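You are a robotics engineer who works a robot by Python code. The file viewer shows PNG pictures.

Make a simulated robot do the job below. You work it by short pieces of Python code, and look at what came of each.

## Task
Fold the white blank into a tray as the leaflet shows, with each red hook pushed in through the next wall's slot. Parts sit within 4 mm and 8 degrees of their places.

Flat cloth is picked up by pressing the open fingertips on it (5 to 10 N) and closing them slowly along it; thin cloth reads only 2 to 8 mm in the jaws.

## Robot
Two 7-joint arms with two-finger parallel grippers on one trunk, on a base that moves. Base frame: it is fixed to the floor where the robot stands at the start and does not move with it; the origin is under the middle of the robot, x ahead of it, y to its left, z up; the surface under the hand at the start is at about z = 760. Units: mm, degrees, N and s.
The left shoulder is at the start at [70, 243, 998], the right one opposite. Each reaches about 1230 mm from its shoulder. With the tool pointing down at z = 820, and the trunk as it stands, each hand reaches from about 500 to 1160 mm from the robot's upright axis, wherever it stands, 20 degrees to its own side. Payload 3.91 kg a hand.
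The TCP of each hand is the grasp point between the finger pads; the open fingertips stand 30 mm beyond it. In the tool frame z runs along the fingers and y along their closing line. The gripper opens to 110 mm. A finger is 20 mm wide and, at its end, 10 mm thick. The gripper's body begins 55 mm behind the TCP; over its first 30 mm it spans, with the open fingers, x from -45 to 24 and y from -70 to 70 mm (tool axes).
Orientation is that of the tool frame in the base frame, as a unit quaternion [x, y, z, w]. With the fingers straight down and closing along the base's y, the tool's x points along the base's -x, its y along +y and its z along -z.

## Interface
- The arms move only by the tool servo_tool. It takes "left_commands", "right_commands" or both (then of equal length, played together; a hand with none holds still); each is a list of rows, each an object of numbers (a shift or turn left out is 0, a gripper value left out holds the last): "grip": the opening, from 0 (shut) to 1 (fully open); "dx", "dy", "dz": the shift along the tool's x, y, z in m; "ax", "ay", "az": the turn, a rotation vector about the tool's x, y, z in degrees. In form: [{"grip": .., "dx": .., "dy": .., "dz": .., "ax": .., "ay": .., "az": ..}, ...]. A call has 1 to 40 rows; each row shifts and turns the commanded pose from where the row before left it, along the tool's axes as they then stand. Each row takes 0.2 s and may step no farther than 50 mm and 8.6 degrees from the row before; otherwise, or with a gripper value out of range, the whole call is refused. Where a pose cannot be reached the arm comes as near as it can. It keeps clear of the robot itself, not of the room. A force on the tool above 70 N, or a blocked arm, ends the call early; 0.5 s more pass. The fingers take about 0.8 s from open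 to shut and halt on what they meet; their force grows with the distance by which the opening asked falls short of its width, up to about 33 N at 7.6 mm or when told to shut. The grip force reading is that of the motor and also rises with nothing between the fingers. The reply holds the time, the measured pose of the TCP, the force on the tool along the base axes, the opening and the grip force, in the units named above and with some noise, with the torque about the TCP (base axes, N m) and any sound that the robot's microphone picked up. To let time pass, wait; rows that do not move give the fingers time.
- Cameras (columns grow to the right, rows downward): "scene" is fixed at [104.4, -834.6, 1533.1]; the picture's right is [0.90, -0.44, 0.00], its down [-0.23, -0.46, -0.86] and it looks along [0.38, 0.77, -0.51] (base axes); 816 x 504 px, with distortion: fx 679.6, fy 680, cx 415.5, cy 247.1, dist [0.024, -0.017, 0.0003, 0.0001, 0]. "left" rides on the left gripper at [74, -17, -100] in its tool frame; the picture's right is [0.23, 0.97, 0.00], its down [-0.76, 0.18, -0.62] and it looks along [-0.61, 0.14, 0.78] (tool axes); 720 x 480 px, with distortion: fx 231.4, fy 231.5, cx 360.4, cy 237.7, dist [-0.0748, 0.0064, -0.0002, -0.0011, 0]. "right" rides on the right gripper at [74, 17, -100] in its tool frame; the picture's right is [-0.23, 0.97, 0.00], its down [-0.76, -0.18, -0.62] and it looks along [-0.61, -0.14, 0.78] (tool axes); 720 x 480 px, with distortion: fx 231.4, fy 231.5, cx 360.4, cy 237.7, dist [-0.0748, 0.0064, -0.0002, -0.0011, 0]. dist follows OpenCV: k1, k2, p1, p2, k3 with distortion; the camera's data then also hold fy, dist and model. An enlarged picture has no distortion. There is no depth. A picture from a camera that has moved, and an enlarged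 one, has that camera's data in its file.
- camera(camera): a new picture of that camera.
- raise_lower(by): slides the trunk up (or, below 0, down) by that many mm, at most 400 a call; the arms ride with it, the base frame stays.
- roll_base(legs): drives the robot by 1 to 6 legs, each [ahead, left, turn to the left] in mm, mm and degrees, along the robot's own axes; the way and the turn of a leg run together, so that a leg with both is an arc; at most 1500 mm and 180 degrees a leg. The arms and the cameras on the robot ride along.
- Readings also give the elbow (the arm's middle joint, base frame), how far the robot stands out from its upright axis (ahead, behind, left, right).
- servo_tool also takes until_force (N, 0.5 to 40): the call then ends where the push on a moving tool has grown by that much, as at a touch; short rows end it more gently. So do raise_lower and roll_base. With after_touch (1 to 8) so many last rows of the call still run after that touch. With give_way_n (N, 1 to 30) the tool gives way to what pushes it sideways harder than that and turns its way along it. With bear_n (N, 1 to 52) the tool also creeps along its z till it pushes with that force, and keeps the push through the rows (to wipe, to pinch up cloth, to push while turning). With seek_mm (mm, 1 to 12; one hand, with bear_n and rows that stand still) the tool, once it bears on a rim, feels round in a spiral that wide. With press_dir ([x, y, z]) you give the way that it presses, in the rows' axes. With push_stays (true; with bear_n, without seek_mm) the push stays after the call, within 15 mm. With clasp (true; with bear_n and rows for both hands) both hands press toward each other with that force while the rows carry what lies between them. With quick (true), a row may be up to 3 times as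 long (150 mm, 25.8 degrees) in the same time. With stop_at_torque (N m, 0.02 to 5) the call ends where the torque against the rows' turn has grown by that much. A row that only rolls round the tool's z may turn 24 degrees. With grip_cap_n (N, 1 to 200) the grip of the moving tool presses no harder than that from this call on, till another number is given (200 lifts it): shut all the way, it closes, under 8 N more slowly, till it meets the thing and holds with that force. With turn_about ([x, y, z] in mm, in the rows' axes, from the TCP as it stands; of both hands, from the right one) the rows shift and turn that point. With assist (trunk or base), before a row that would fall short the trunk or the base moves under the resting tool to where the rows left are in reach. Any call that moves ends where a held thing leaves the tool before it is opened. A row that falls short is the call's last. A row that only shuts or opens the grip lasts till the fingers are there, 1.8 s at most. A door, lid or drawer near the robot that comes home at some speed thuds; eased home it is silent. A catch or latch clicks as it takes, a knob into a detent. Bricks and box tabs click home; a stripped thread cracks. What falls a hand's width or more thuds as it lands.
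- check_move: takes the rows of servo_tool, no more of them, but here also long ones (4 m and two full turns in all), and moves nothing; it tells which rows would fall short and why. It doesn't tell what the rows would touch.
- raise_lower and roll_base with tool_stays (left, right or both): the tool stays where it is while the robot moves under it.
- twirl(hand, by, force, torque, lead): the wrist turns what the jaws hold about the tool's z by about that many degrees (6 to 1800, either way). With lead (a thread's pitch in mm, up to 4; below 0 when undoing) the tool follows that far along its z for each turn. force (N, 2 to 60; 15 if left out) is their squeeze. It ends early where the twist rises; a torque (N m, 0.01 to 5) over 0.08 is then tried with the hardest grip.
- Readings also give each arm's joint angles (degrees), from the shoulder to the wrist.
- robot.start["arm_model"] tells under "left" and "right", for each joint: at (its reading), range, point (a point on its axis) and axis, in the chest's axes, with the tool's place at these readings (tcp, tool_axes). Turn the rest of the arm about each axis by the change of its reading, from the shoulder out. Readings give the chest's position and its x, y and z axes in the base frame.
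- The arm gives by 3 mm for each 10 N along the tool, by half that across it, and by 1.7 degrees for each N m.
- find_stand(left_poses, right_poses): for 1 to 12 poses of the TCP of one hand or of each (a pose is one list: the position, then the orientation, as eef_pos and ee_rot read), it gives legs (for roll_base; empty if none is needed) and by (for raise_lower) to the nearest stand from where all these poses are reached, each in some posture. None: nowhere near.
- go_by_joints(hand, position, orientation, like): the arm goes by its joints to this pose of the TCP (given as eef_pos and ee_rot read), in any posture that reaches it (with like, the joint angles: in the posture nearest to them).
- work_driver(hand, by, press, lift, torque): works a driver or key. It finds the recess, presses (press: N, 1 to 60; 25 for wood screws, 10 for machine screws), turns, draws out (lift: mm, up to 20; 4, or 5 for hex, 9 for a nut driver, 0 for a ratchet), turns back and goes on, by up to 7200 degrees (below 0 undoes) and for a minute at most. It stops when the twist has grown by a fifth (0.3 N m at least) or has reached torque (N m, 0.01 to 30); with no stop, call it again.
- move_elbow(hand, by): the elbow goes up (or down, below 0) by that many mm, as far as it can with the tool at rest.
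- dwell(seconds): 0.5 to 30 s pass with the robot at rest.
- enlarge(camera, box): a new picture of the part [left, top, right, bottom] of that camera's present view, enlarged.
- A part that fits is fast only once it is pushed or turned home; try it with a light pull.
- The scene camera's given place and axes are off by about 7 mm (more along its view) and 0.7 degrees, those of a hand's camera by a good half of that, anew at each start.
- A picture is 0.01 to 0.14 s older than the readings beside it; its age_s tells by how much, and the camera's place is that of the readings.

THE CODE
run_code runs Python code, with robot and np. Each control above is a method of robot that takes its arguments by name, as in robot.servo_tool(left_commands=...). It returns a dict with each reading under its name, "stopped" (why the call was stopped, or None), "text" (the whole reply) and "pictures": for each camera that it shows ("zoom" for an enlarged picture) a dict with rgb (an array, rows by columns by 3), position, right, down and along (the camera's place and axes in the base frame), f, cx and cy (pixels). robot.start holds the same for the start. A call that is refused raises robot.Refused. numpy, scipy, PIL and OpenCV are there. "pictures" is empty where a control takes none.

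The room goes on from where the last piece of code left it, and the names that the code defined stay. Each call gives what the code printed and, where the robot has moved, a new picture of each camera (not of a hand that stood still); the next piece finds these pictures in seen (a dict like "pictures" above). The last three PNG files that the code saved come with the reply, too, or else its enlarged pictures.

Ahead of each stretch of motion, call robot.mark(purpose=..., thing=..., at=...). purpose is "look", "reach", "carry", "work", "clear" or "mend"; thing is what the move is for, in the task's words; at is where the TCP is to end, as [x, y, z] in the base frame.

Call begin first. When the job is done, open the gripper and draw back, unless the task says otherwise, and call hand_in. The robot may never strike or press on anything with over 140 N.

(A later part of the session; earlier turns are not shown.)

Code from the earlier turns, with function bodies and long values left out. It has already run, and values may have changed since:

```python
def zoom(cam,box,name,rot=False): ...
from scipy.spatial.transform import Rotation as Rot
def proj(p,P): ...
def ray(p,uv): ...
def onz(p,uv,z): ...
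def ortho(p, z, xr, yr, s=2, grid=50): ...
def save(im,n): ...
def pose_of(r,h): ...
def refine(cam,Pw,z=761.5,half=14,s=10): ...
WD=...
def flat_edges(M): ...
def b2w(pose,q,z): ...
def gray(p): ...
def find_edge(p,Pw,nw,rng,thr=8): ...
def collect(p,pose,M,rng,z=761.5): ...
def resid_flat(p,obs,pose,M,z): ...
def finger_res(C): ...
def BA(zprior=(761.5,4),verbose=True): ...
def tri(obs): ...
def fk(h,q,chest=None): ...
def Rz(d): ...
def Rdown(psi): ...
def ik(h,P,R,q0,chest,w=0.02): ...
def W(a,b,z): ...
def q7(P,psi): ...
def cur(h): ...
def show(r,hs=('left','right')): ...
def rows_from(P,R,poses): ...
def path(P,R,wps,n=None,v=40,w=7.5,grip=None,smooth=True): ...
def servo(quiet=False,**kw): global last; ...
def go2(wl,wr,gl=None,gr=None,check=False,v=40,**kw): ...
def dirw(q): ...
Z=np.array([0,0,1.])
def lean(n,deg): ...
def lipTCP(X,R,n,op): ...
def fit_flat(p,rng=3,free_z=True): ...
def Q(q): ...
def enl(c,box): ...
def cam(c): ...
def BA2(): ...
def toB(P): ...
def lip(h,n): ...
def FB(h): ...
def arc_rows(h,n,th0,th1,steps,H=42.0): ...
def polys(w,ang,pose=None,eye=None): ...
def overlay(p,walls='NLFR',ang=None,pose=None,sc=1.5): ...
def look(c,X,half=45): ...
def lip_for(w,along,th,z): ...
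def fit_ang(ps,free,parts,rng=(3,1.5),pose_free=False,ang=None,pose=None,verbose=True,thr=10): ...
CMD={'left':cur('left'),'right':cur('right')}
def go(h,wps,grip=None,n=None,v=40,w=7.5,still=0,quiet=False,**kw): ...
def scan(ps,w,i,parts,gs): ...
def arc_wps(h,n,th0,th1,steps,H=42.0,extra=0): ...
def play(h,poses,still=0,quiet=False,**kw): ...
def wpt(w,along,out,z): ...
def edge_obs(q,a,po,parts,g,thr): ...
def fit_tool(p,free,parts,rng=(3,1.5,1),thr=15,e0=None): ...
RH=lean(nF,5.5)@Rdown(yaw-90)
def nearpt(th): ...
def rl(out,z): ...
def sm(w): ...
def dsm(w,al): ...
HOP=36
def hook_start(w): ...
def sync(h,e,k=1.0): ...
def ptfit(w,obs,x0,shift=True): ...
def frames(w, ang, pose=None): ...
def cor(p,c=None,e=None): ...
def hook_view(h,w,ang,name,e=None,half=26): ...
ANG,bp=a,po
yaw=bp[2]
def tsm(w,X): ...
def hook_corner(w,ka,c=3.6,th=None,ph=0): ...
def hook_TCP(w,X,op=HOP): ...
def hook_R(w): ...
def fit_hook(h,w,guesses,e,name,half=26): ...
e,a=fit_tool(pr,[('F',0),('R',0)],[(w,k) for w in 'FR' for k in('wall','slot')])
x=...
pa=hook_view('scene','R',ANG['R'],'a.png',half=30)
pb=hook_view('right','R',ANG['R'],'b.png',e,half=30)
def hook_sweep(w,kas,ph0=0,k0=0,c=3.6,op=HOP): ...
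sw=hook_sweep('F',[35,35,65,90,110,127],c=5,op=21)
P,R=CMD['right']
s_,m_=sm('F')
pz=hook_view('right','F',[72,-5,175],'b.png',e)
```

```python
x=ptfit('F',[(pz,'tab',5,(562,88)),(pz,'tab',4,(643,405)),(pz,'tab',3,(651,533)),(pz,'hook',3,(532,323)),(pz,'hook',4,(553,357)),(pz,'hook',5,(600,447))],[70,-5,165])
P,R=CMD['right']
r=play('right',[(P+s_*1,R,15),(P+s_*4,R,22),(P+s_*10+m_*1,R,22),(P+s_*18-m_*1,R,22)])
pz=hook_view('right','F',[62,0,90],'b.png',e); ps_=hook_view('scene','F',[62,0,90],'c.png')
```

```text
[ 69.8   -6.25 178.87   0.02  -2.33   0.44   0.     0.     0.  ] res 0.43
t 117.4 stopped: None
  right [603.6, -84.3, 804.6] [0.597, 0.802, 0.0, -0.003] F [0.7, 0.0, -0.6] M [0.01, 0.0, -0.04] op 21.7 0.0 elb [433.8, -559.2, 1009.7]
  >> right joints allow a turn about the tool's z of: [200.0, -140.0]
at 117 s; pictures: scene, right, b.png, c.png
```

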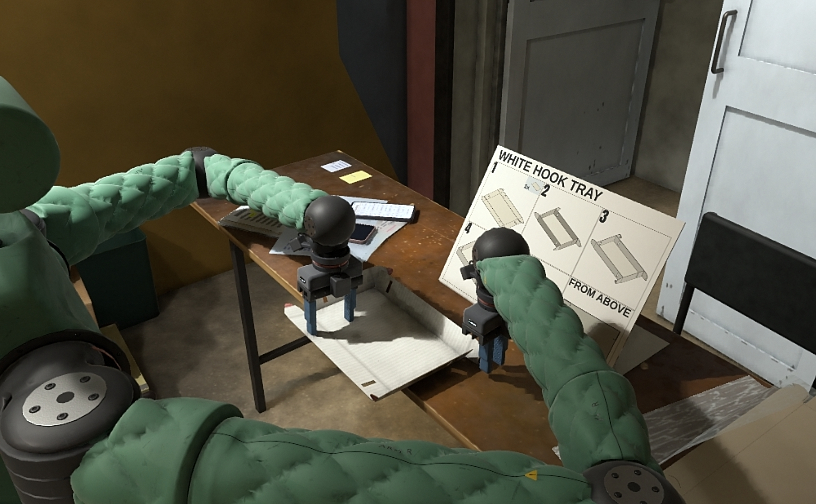

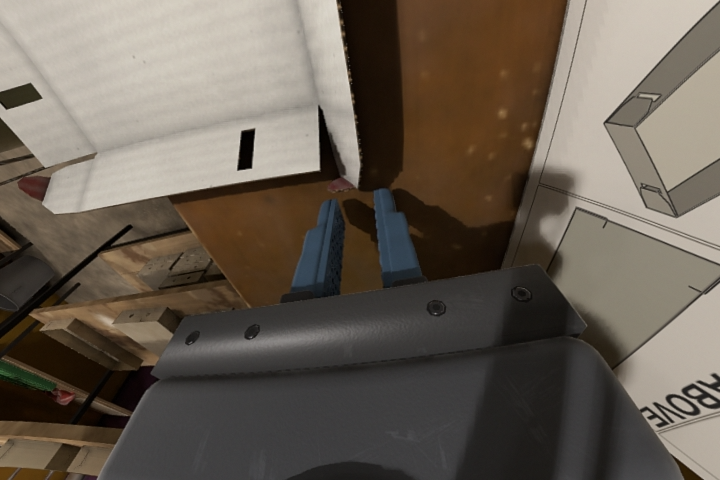

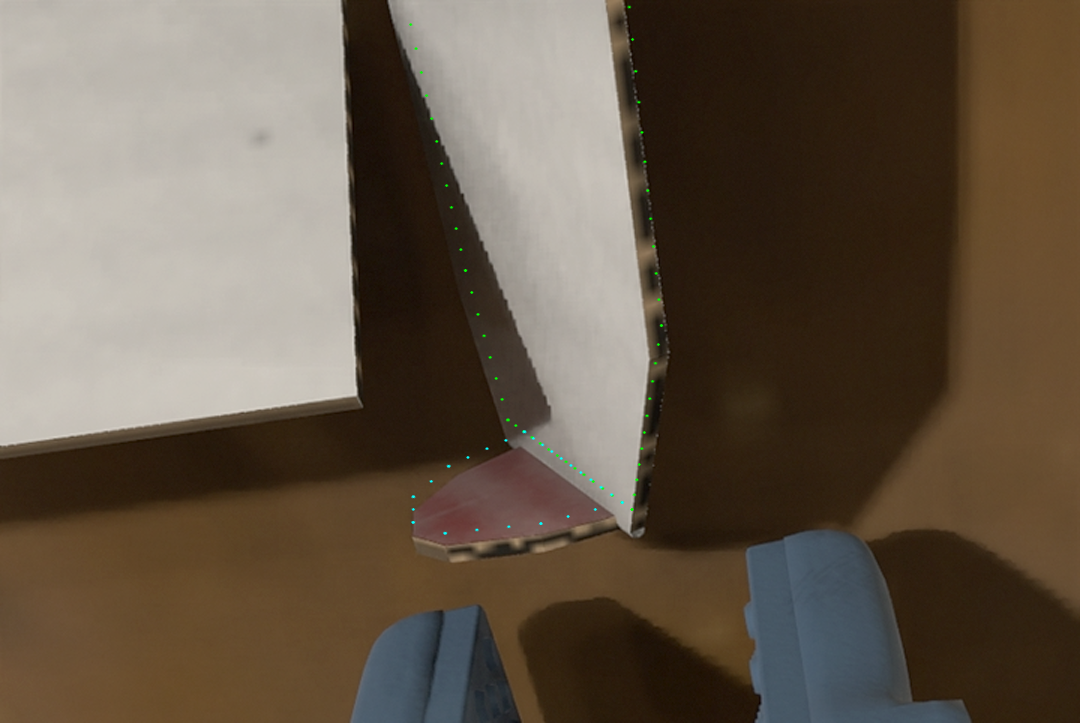

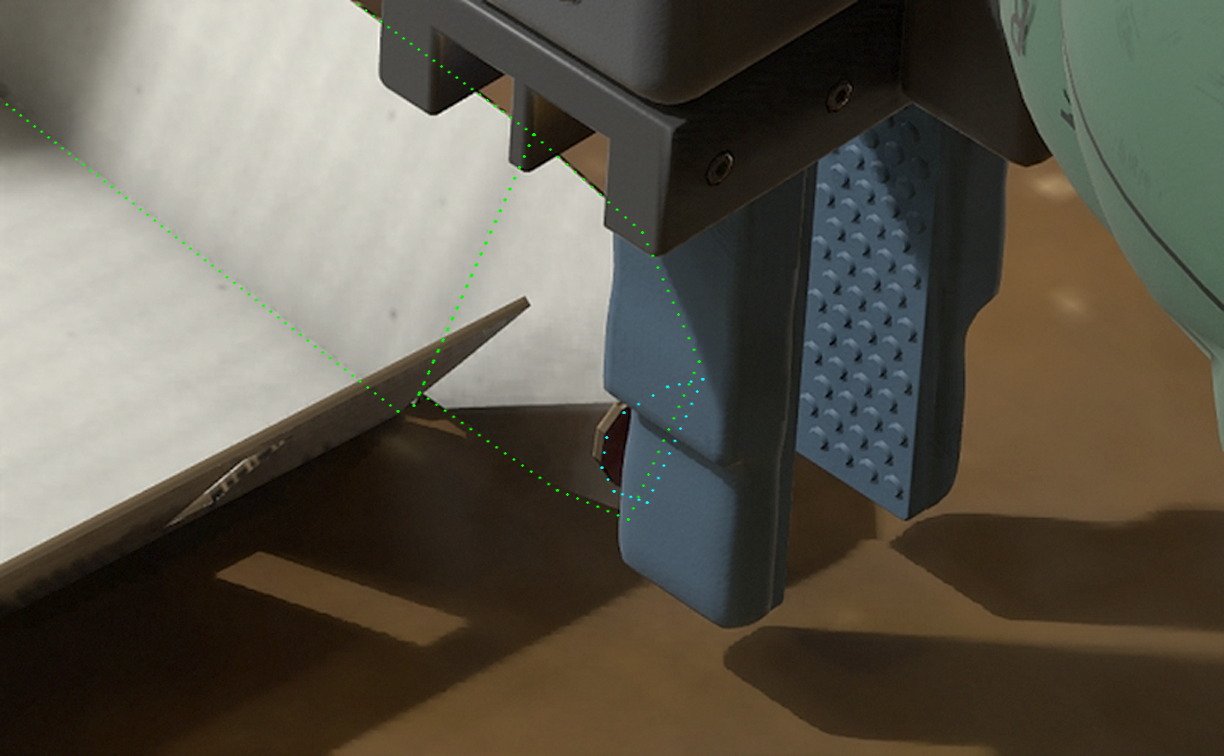

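```python
x=ptfit('F',[(pz,'tab',4,(658,358)),(pz,'tab',3,(637,533)),(pz,'tab',2,(512,442)),(pz,'hook',3,(415,546)),(pz,'hook',4,(449,553)),(pz,'hook',5,(540,544))],[62,0,90])
ANG['F']=list(x[:3])
pa['e']=None
x=ptfit('R',[(pa,'tab',3,(570,387)),(pa,'tab',2,(508,447)),(pa,'hook',3,(450,341)),(pa,'hook',4,(469,339)),(pb,'tab',2,(415,264)),(pb,'tab',3,(335,461)),(pb,'tab',4,(440,527)),(pb,'tab',0,(747,187)),(pb,'hook',3,(108,311)),(pb,'hook',4,(121,349))],[55,1,66])
ANG['R']=list(x[:3])
sw=hook_sweep('R',[25,60,90,110,127],c=5,op=21)
T,RHk=sw[0][:2]
robot.mark(purpose='reach',thing='red hook of the right wall',at=list(T))
P,R=CMD['right']
r=play('right',path(P,R,[(P+Z*40,R),(T+Z*45,RHk),(T+Z*24,RHk)],v=26,w=8.3,grip=21))
pr=cam('right'); e,a=fit_tool(pr,[('N',0)],[(w,k) for w in 'NR' for k in('wall','slot')]+[('R','tab')]); pr['e']=e; save(overlay(pr,ang=a),'a.png')
pz=hook_view('right','R',ANG['R'],'b.png',e); ps_=hook_view('scene','R',ANG['R'],'c.png')
print(cur('right')[0]-CMD['right'][0])
```

```text
[61.87 -1.91 96.55 -1.2  -2.61 -0.04  0.    0.    0.  ] res 0.5
[54.72  0.07 67.56 -0.86 -1.44 -0.12  0.56  0.56  0.64] res 0.55
t 120.7 stopped: None
  right [373.2, -92.3, 823.9] [-0.148, 0.989, 0.002, 0.0] F [-0.2, -0.1, -0.7] M [-0.03, 0.06, -0.03] op 21.7 0.1 elb [405.7, -593.0, 1010.0]
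  >> right joints allow a turn about the tool's z of: [270.0, -70.0]
tool fit 48 inl 48 [ 0.62 -0.29  0.21 -0.22 -0.69  1.06  8.36]
[-1.36  1.36 -1.9 ]
at 121 s; pictures: scene, right, a.png, b.png, c.png
```

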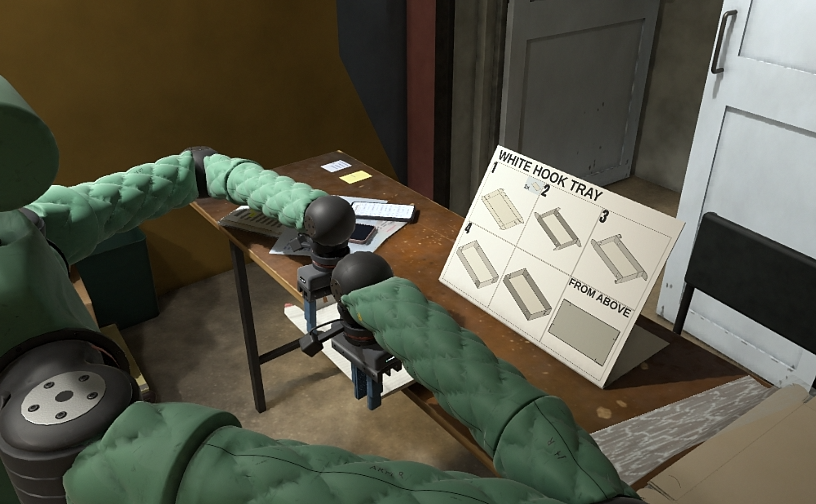

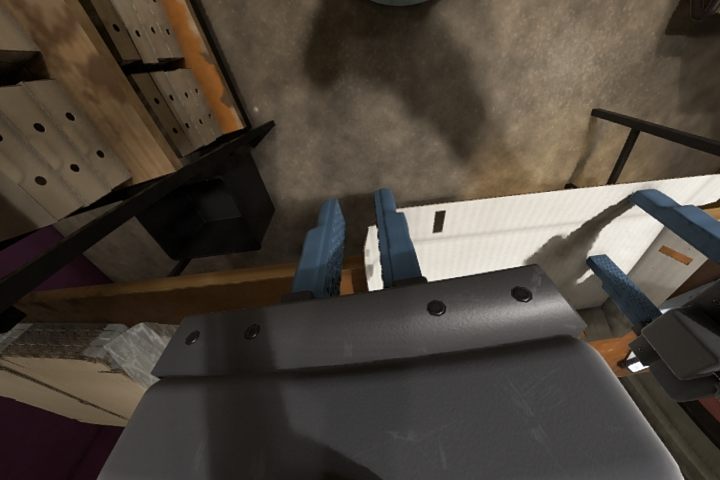

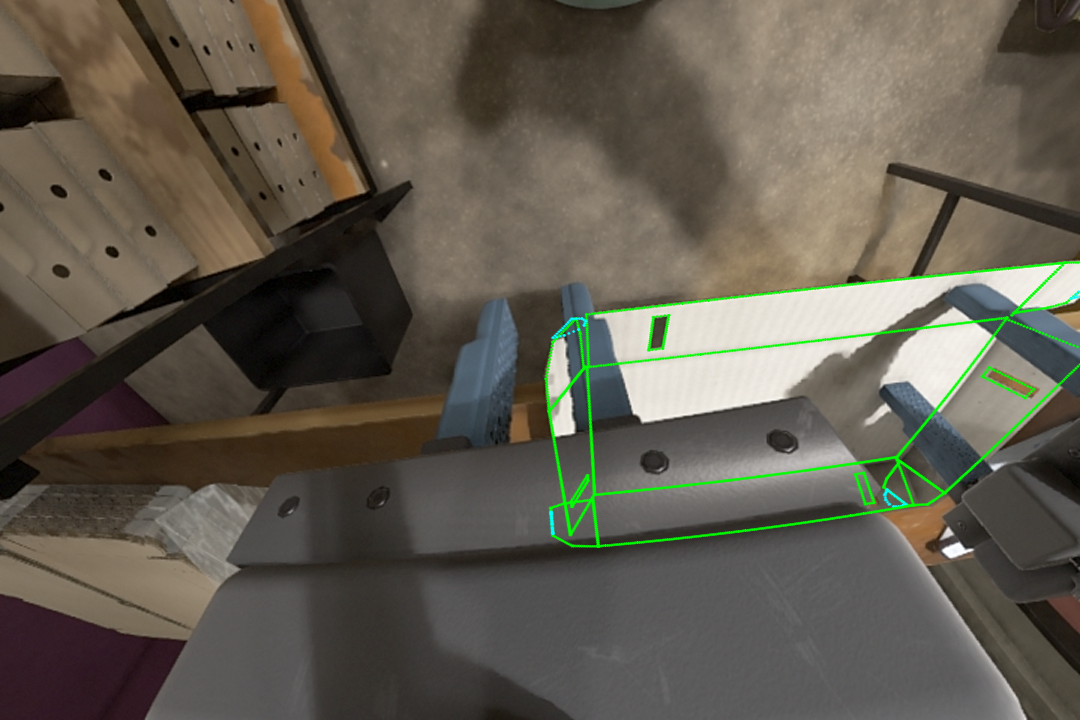

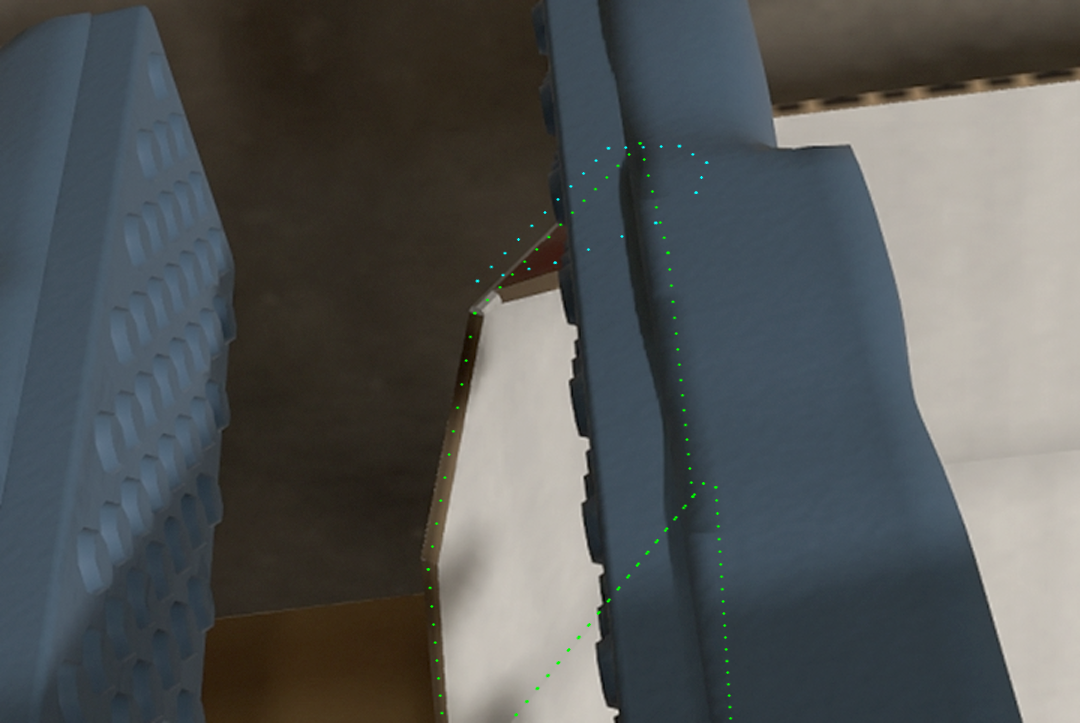

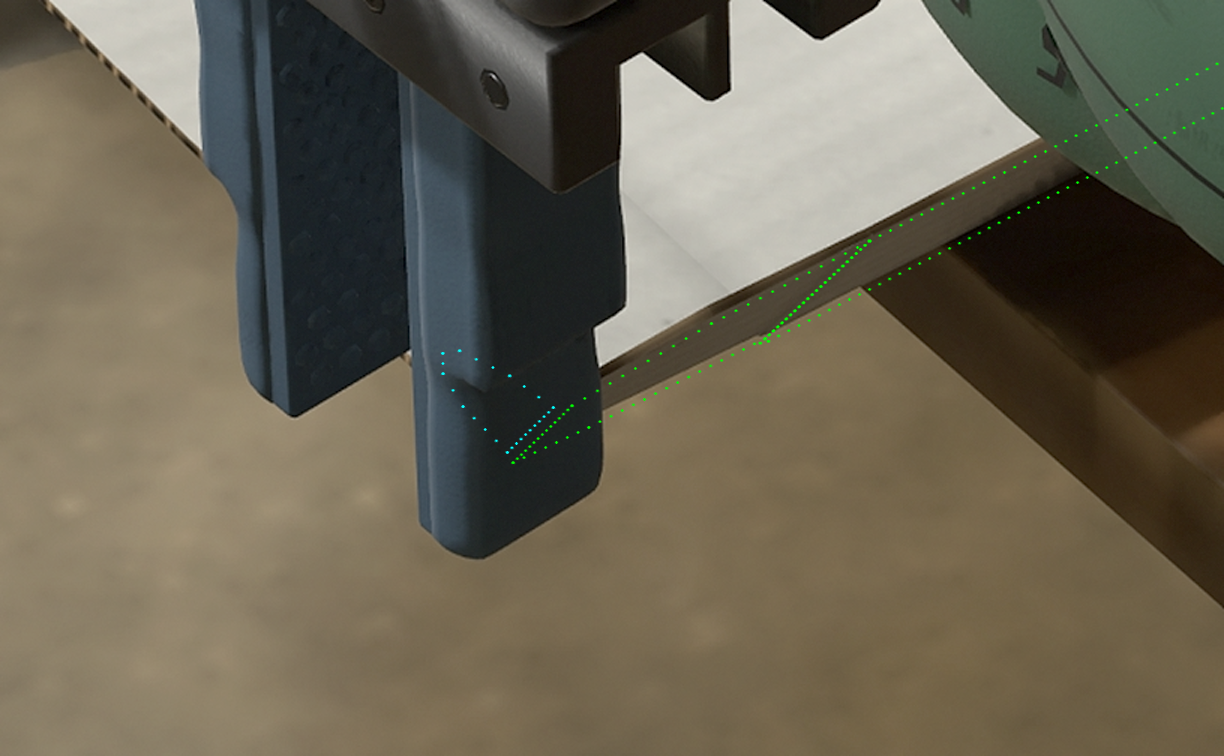

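```python
sync('right',e)
def squeeze(h,w):
    P,R=CMD[h]; s_,m_=sm(w)
    return play(h,[(P-s_*1.5+m_*1,R,17),(P-s_*3+m_*2,R,13),(P-s_*3+m_*3,R,9)],still=2)
def unsqueeze(h,w):
    P,R=CMD[h]; s_,m_=sm(w)
    return play(h,[(P+s_*1,R,15),(P+s_*4,R,22),(P+s_*10+m_*1+Z*2,R,22),(P+s_*17+Z*10,R,22)])
robot.mark(purpose='work',thing='red hook of the right wall',at=list(sw[-1][0]))
r=play('right',path(*CMD['right'],[(T,RHk)],n=2)+sw[1:])
pz=hook_view('right','R',[55,0,127],'a.png',e)
r=squeeze('right','R')
pz=hook_view('right','R',[70,-6,178],'b.png',e)
r=unsqueeze('right','R')
pz=hook_view('right','R',[62,-2,95],'c.png',e)
```

```text
t 122.2 stopped: None
  right [390.1, -83.4, 804.7] [-0.148, 0.989, 0.001, -0.001] F [-0.3, 0.0, 0.4] M [0.01, 0.01, -0.01] op 21.7 0.3 elb [412.8, -585.6, 1000.4]
  >> right joints allow a turn about the tool's z of: [270.0, -70.0]
t 123.3 stopped: None
  right [393.8, -79.0, 805.3] [-0.148, 0.989, 0.002, -0.001] F [-0.56, -0.3, 0.71] M [0.02, -0.04, 0.03] op 8.1 0.5 elb [416.6, -580.7, 1001.0]
  >> right joints allow a turn about the tool's z of: [270.0, -70.0]
t 124.5 stopped: None
  right [375.8, -83.2, 816.1] [-0.147, 0.989, 0.003, -0.002] F [-0.3, 0.5, -0.1] M [0.04, 0.01, -0.02] op 22.4 0.0 elb [414.9, -583.8, 1007.9]
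  >> right joints allow a turn about the tool's z of: [270.0, -70.0]
at 125 s; pictures: scene, right, a.png, b.png, c.png
```

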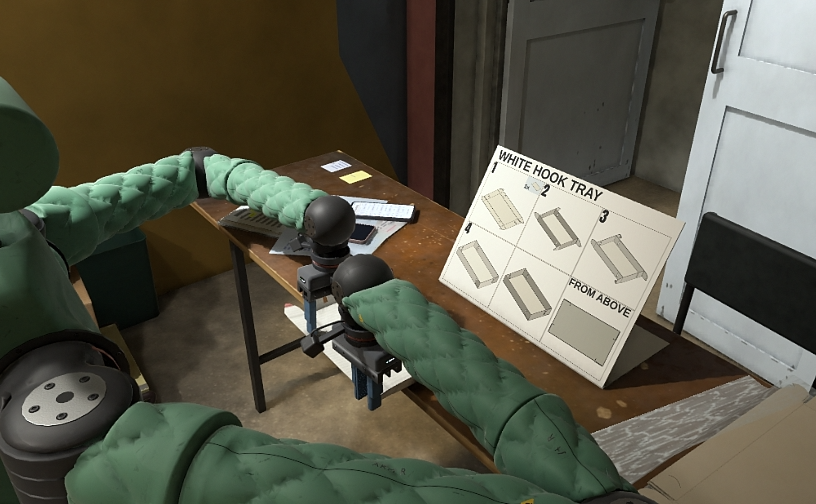

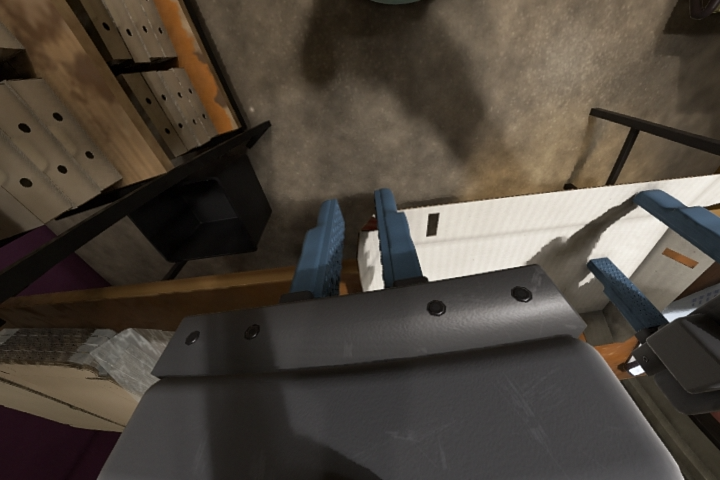

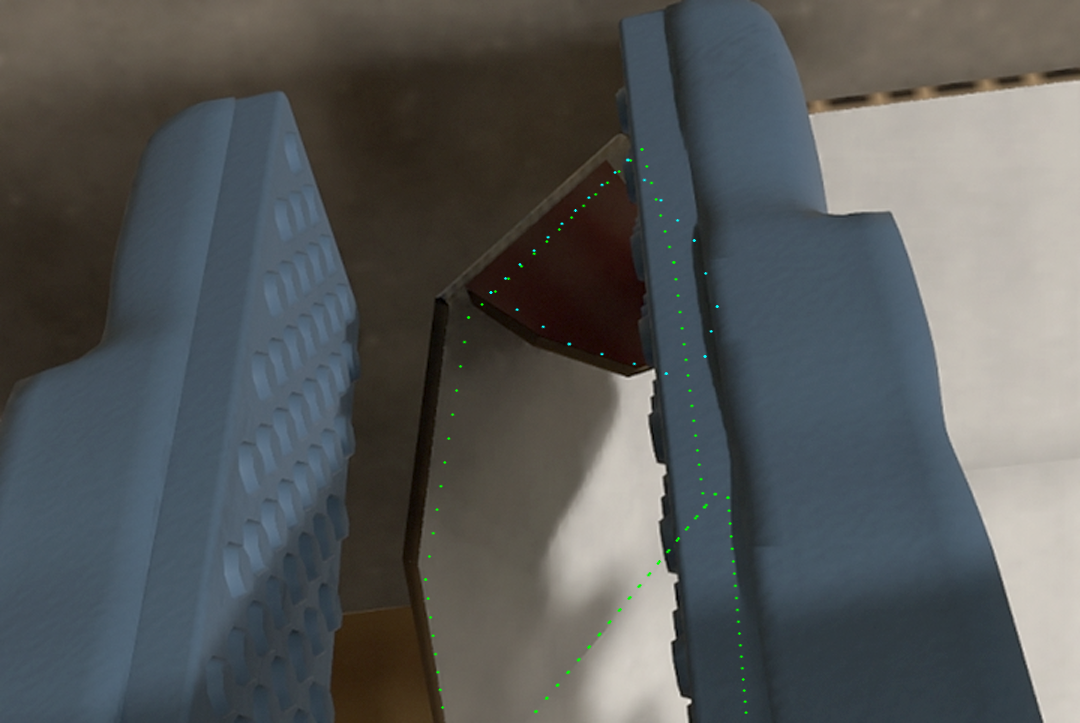

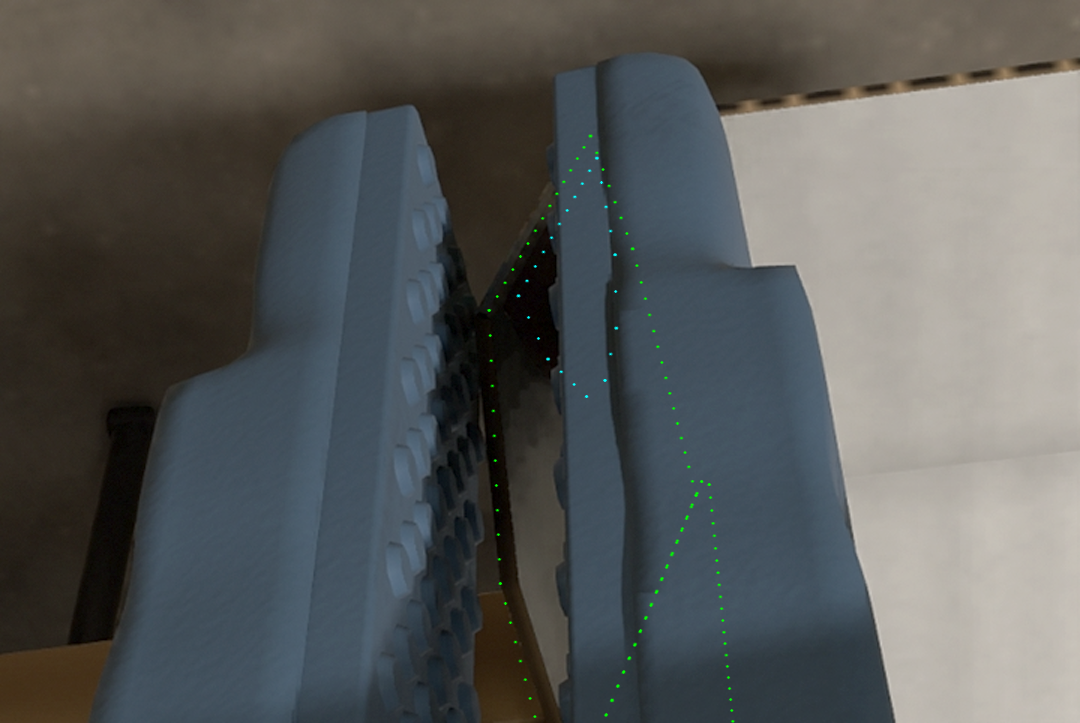

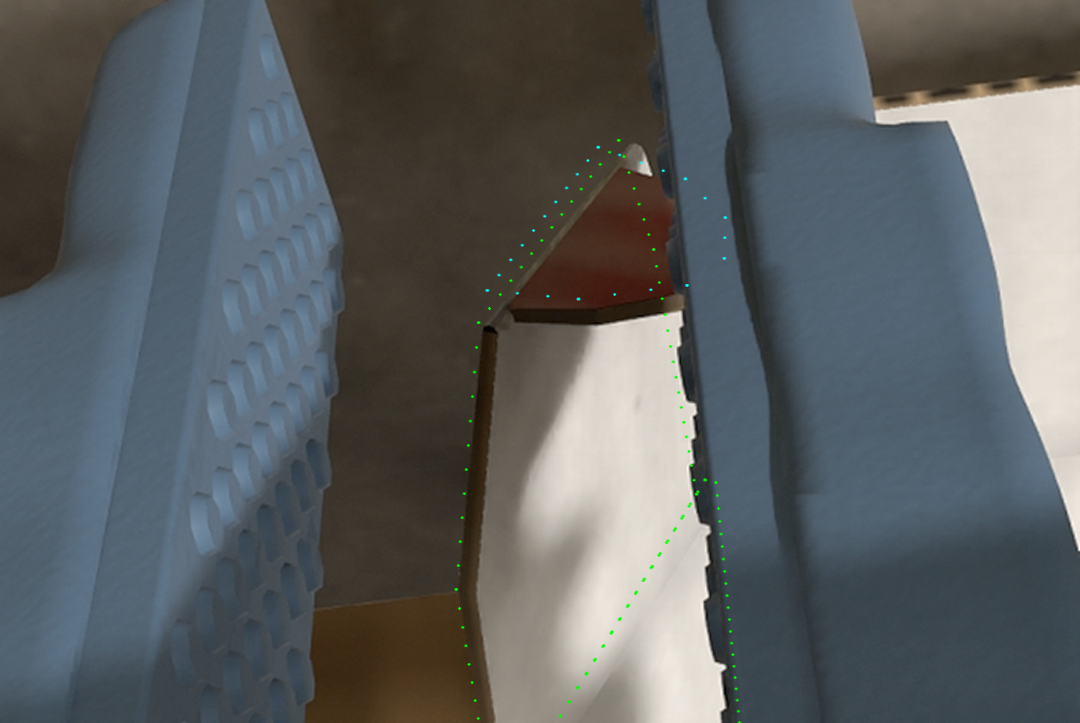

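```python
ANG['R']=[62,-1,95]
RP=Rdown(yaw-90); T=wpt('F',70,0.8,38)
robot.mark(purpose='reach',thing='far wall of the blank',at=list(T))
P,R=CMD['right']
r=play('right',path(P,R,[(P+Z*28,R)],n=2,smooth=False)+path(P+Z*28,R,[(T+Z*48,RP),(T+Z*25,RP)],v=26,w=8.3,grip=62))
pr=cam('right'); e,a=fit_tool(pr,[('N',0),('F',0),('R',0)],[(w,k) for w in 'NFR' for k in('wall','slot')]); pr['e']=e; save(overlay(pr,ang=a),'a.png')
print(cur('right')[0]-CMD['right'][0],np.degrees(Rot.from_matrix(cur('right')[1]@RP.T).as_rotvec()))
ps_=hook_view('scene','R',ANG['R'],'c.png')
```

```text
t 128.1 stopped: None
  right [566.2, 41.8, 823.2] [0.632, 0.775, 0.002, -0.001] F [-0.1, -0.3, -0.7] M [0.0, -0.02, -0.02] op 62.3 0.1 elb [493.6, -456.6, 1021.1]
  >> right joints allow a turn about the tool's z of: [190.0, -150.0]
tool fit 76 inl 71 [ 0.13 -0.25 -0.19 -0.64  0.12  1.84  9.1  62.88 63.71]
[1.01 1.44 0.2 ] [ 0.25 -0.06 -0.09]
at 128 s; pictures: scene, right, a.png, c.png
```

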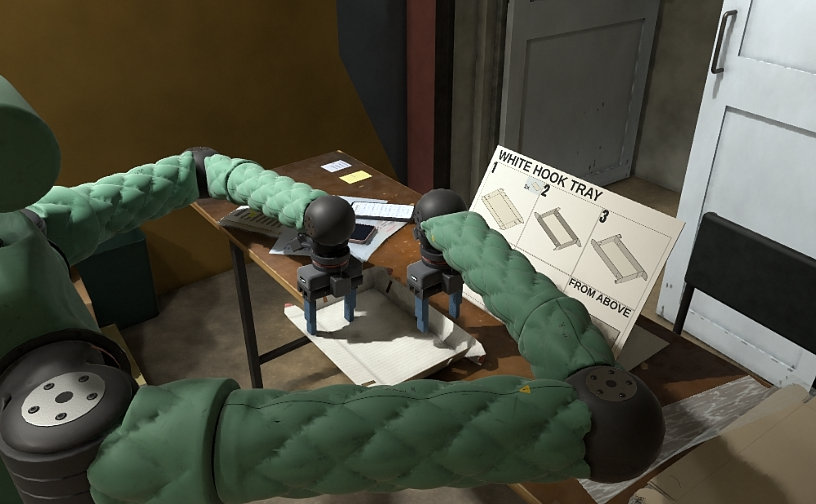

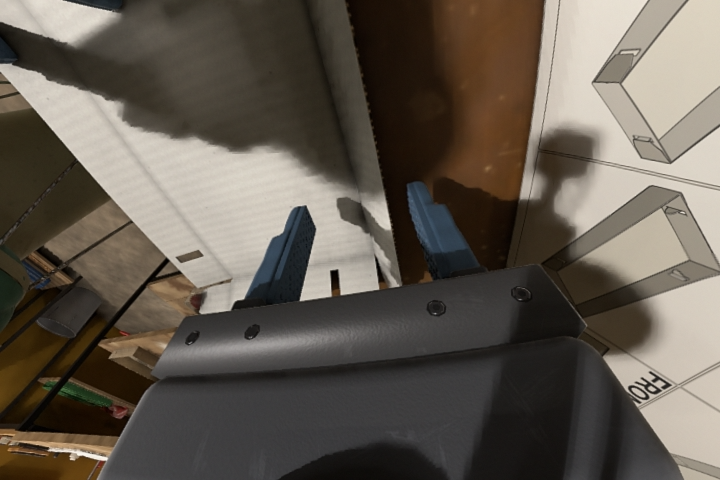

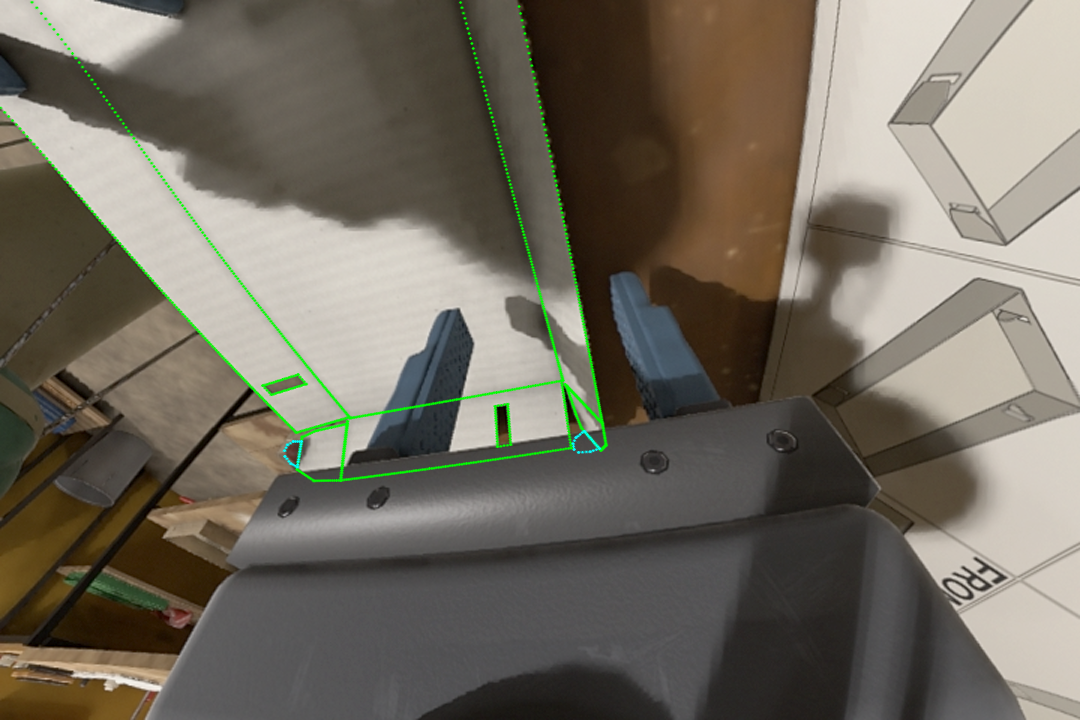

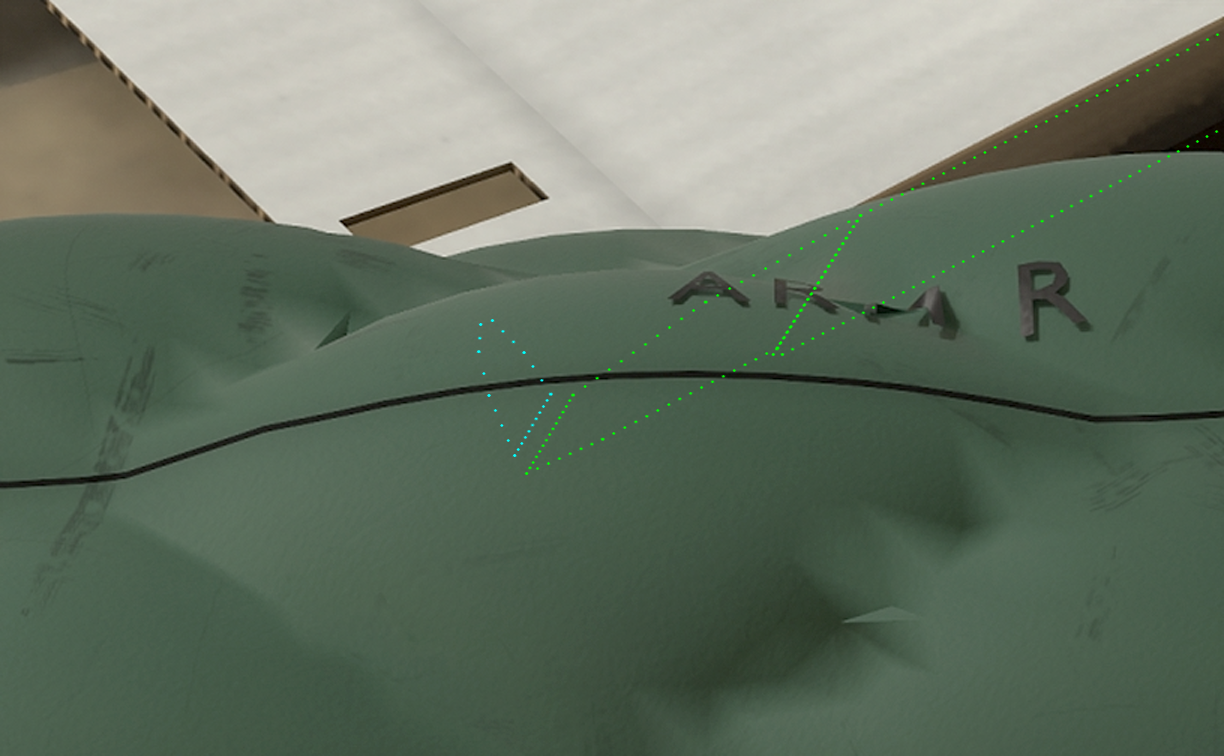

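```python
sync('right',e); ANG['R'][0]=63.5
r=play('right',[(T+Z*15,RP),(T+Z*4,RP),(T,RP,48),(T,RP,36),(T,RP,24),(T,RP,13),(T,RP,0)],still=1,grip_cap_n=25)
print(FB('right'),FB('left'))
ANG['F'][0]=90
robot.mark(purpose='clear',thing='near wall of the blank',at=list(nearpt(75)+Z*15))
CMD['left']=cur('left')
r=play('left',[(nearpt(t),RH) for t in (22,38,55,72)]+[(nearpt(80)+Z*14,RH)])
print(FB('right'),np.degrees(Rot.from_matrix(cur('left')[1]@RH.T).as_rotvec())); CMD['left']=cur('left')
p=enl('scene',[270,255,510,420]); pl=cam('left'); pr=cam('right')
ANG['N'][0]=50
save(overlay(p),'a.png'); save(overlay(pl),'b.png')
```

```text
t 130.9 stopped: None
  right [565.8, 41.4, 795.9] [0.63, 0.777, -0.001, -0.004] F [0.22, -0.26, 0.44] M [0.3, 0.21, 0.02] op 0.5 31.9 elb [493.1, -456.9, 1007.0]
  >> right joints allow a turn about the tool's z of: [180.0, -150.0]
[ 0.16 -0.3   0.44] [-0.28 -0.56 22.19]
t 132.3 stopped: None
  left [427.2, 161.4, 826.8] [0.63, 0.774, -0.046, -0.038] F [-0.5, -0.2, -0.3] M [-0.03, -0.01, -0.03] op 69.5 0.0 elb [273.1, 626.2, 928.7]
  >> left joints allow a turn about the tool's z of: [160.0, -170.0]
[ 0.76 -0.77  1.7 ] [-0.22  1.32  0.11]
at 132 s; pictures: scene, right, left, a.png, b.png
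```

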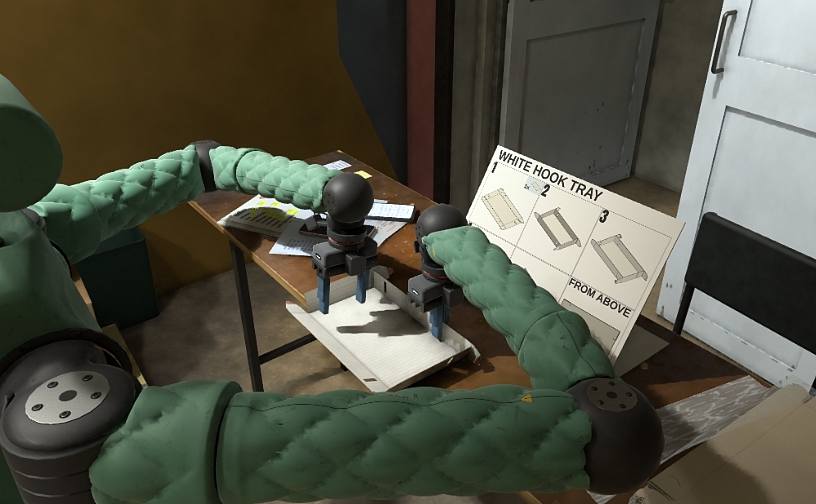

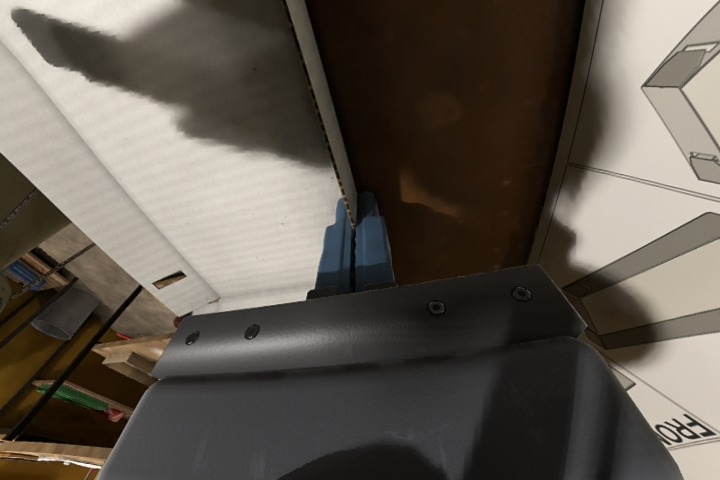

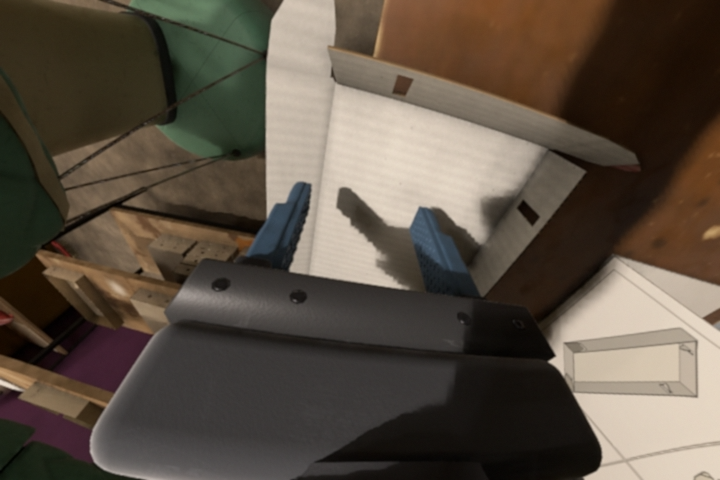

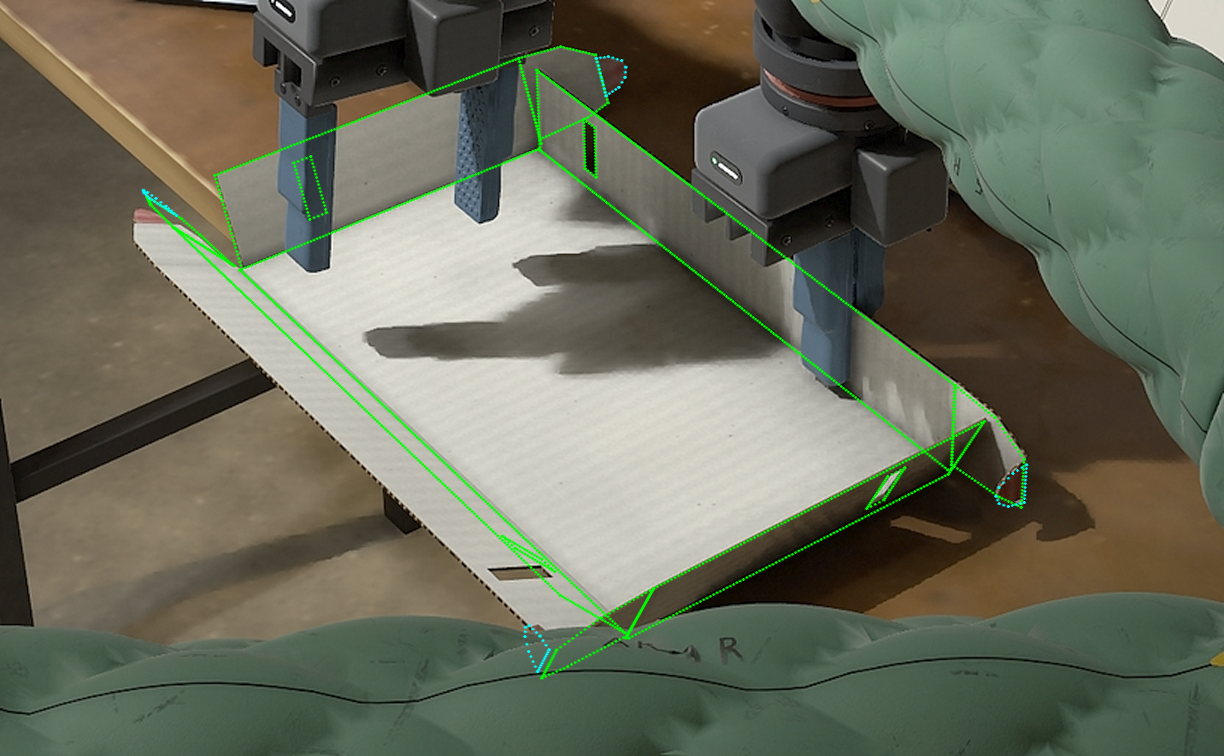

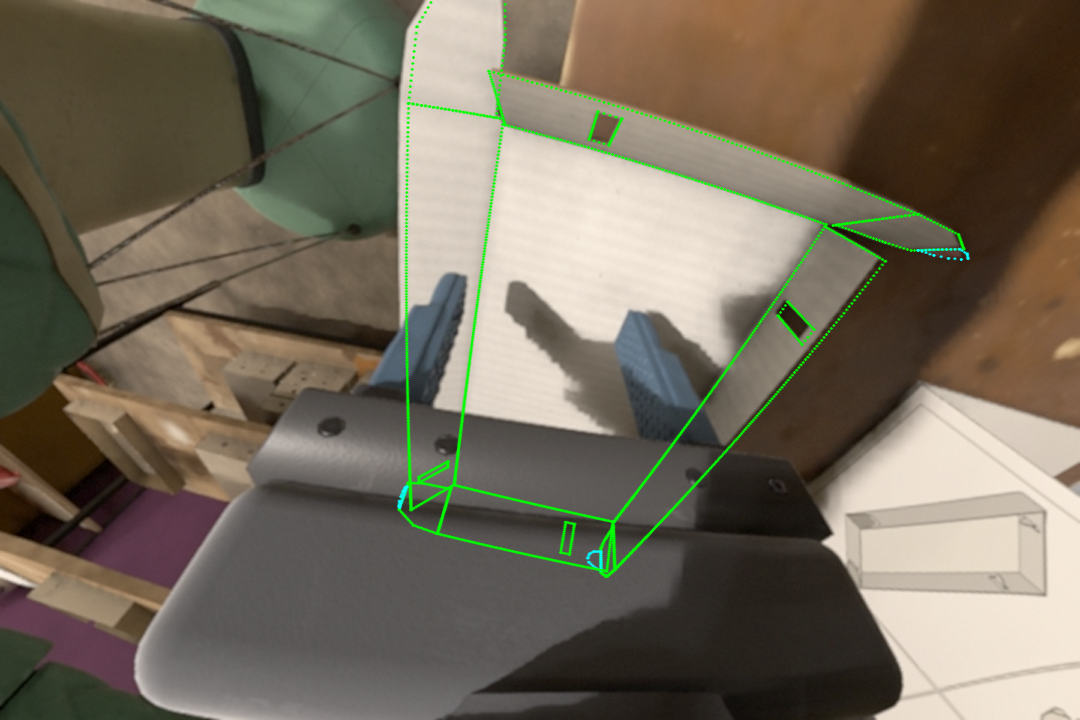

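```python
ANG['N'][0]=24
a,po=fit_ang([p,pr],[('N',0)],[('N','wall'),('N','slot')],rng=(4,2,1)); ANG['N'][0]=a['N'][0]
e,a=fit_tool(pl,[('L',0),('F',0)],[(w,k) for w in 'NLF' for k in('wall','slot')]); sync('left',e)
nN=dirw(WD['N'][0]); RN=lean(nN,8)@Rdown(yaw-90); t0=ANG['N'][0]
def nl(out,z): return (lipTCP(wpt('N',76,out,z),RN,nN,69.5),RN)
def na(t,pre): return nl(42*np.cos(np.radians(t))+1.6*np.sin(np.radians(t))-1.1-pre,42*np.sin(np.radians(t))-8)
robot.mark(purpose='work',thing='near wall of the blank',at=list(nl(0,30)[0]))
ps=path(*CMD['left'],[nl(42,30),na(t0,-3)],v=16)+[na(t0,1.5),na(t0+10,2.5),na(t0+22,2.5),na(t0+34,2.5),nl(13,30),nl(5,31),nl(-0.5,31)]
r=play('left',ps,still=1); print(FB('left'),FB('right'))
ANG['N'][0]=90; pl=cam('left'); save(overlay(pl),'a.png'); p=enl('scene',[270,255,510,420]); save(overlay(p),'b.png')
```

```text
fit 53 inl 34 {'N0': 27.5} [476.06  93.39  11.7 ]
tool fit 82 inl 74 [ 0.17 -0.19 -0.19 -0.14 -0.06  2.25 65.86 90.58]
t 135.5 stopped: None
  left [416.1, 158.8, 824.4] [0.631, 0.773, 0.054, 0.042] F [-2.2, 0.7, 1.1] M [-0.03, 0.11, -0.01] op 70.0 1.5 elb [265.6, 631.8, 940.4]
  >> left joints allow a turn about the tool's z of: [170.0, -170.0]
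[-2.01  1.13  1.1 ] [ 1.5  -1.13  0.8 ]
at 136 s; pictures: scene, left, a.png, b.png
```

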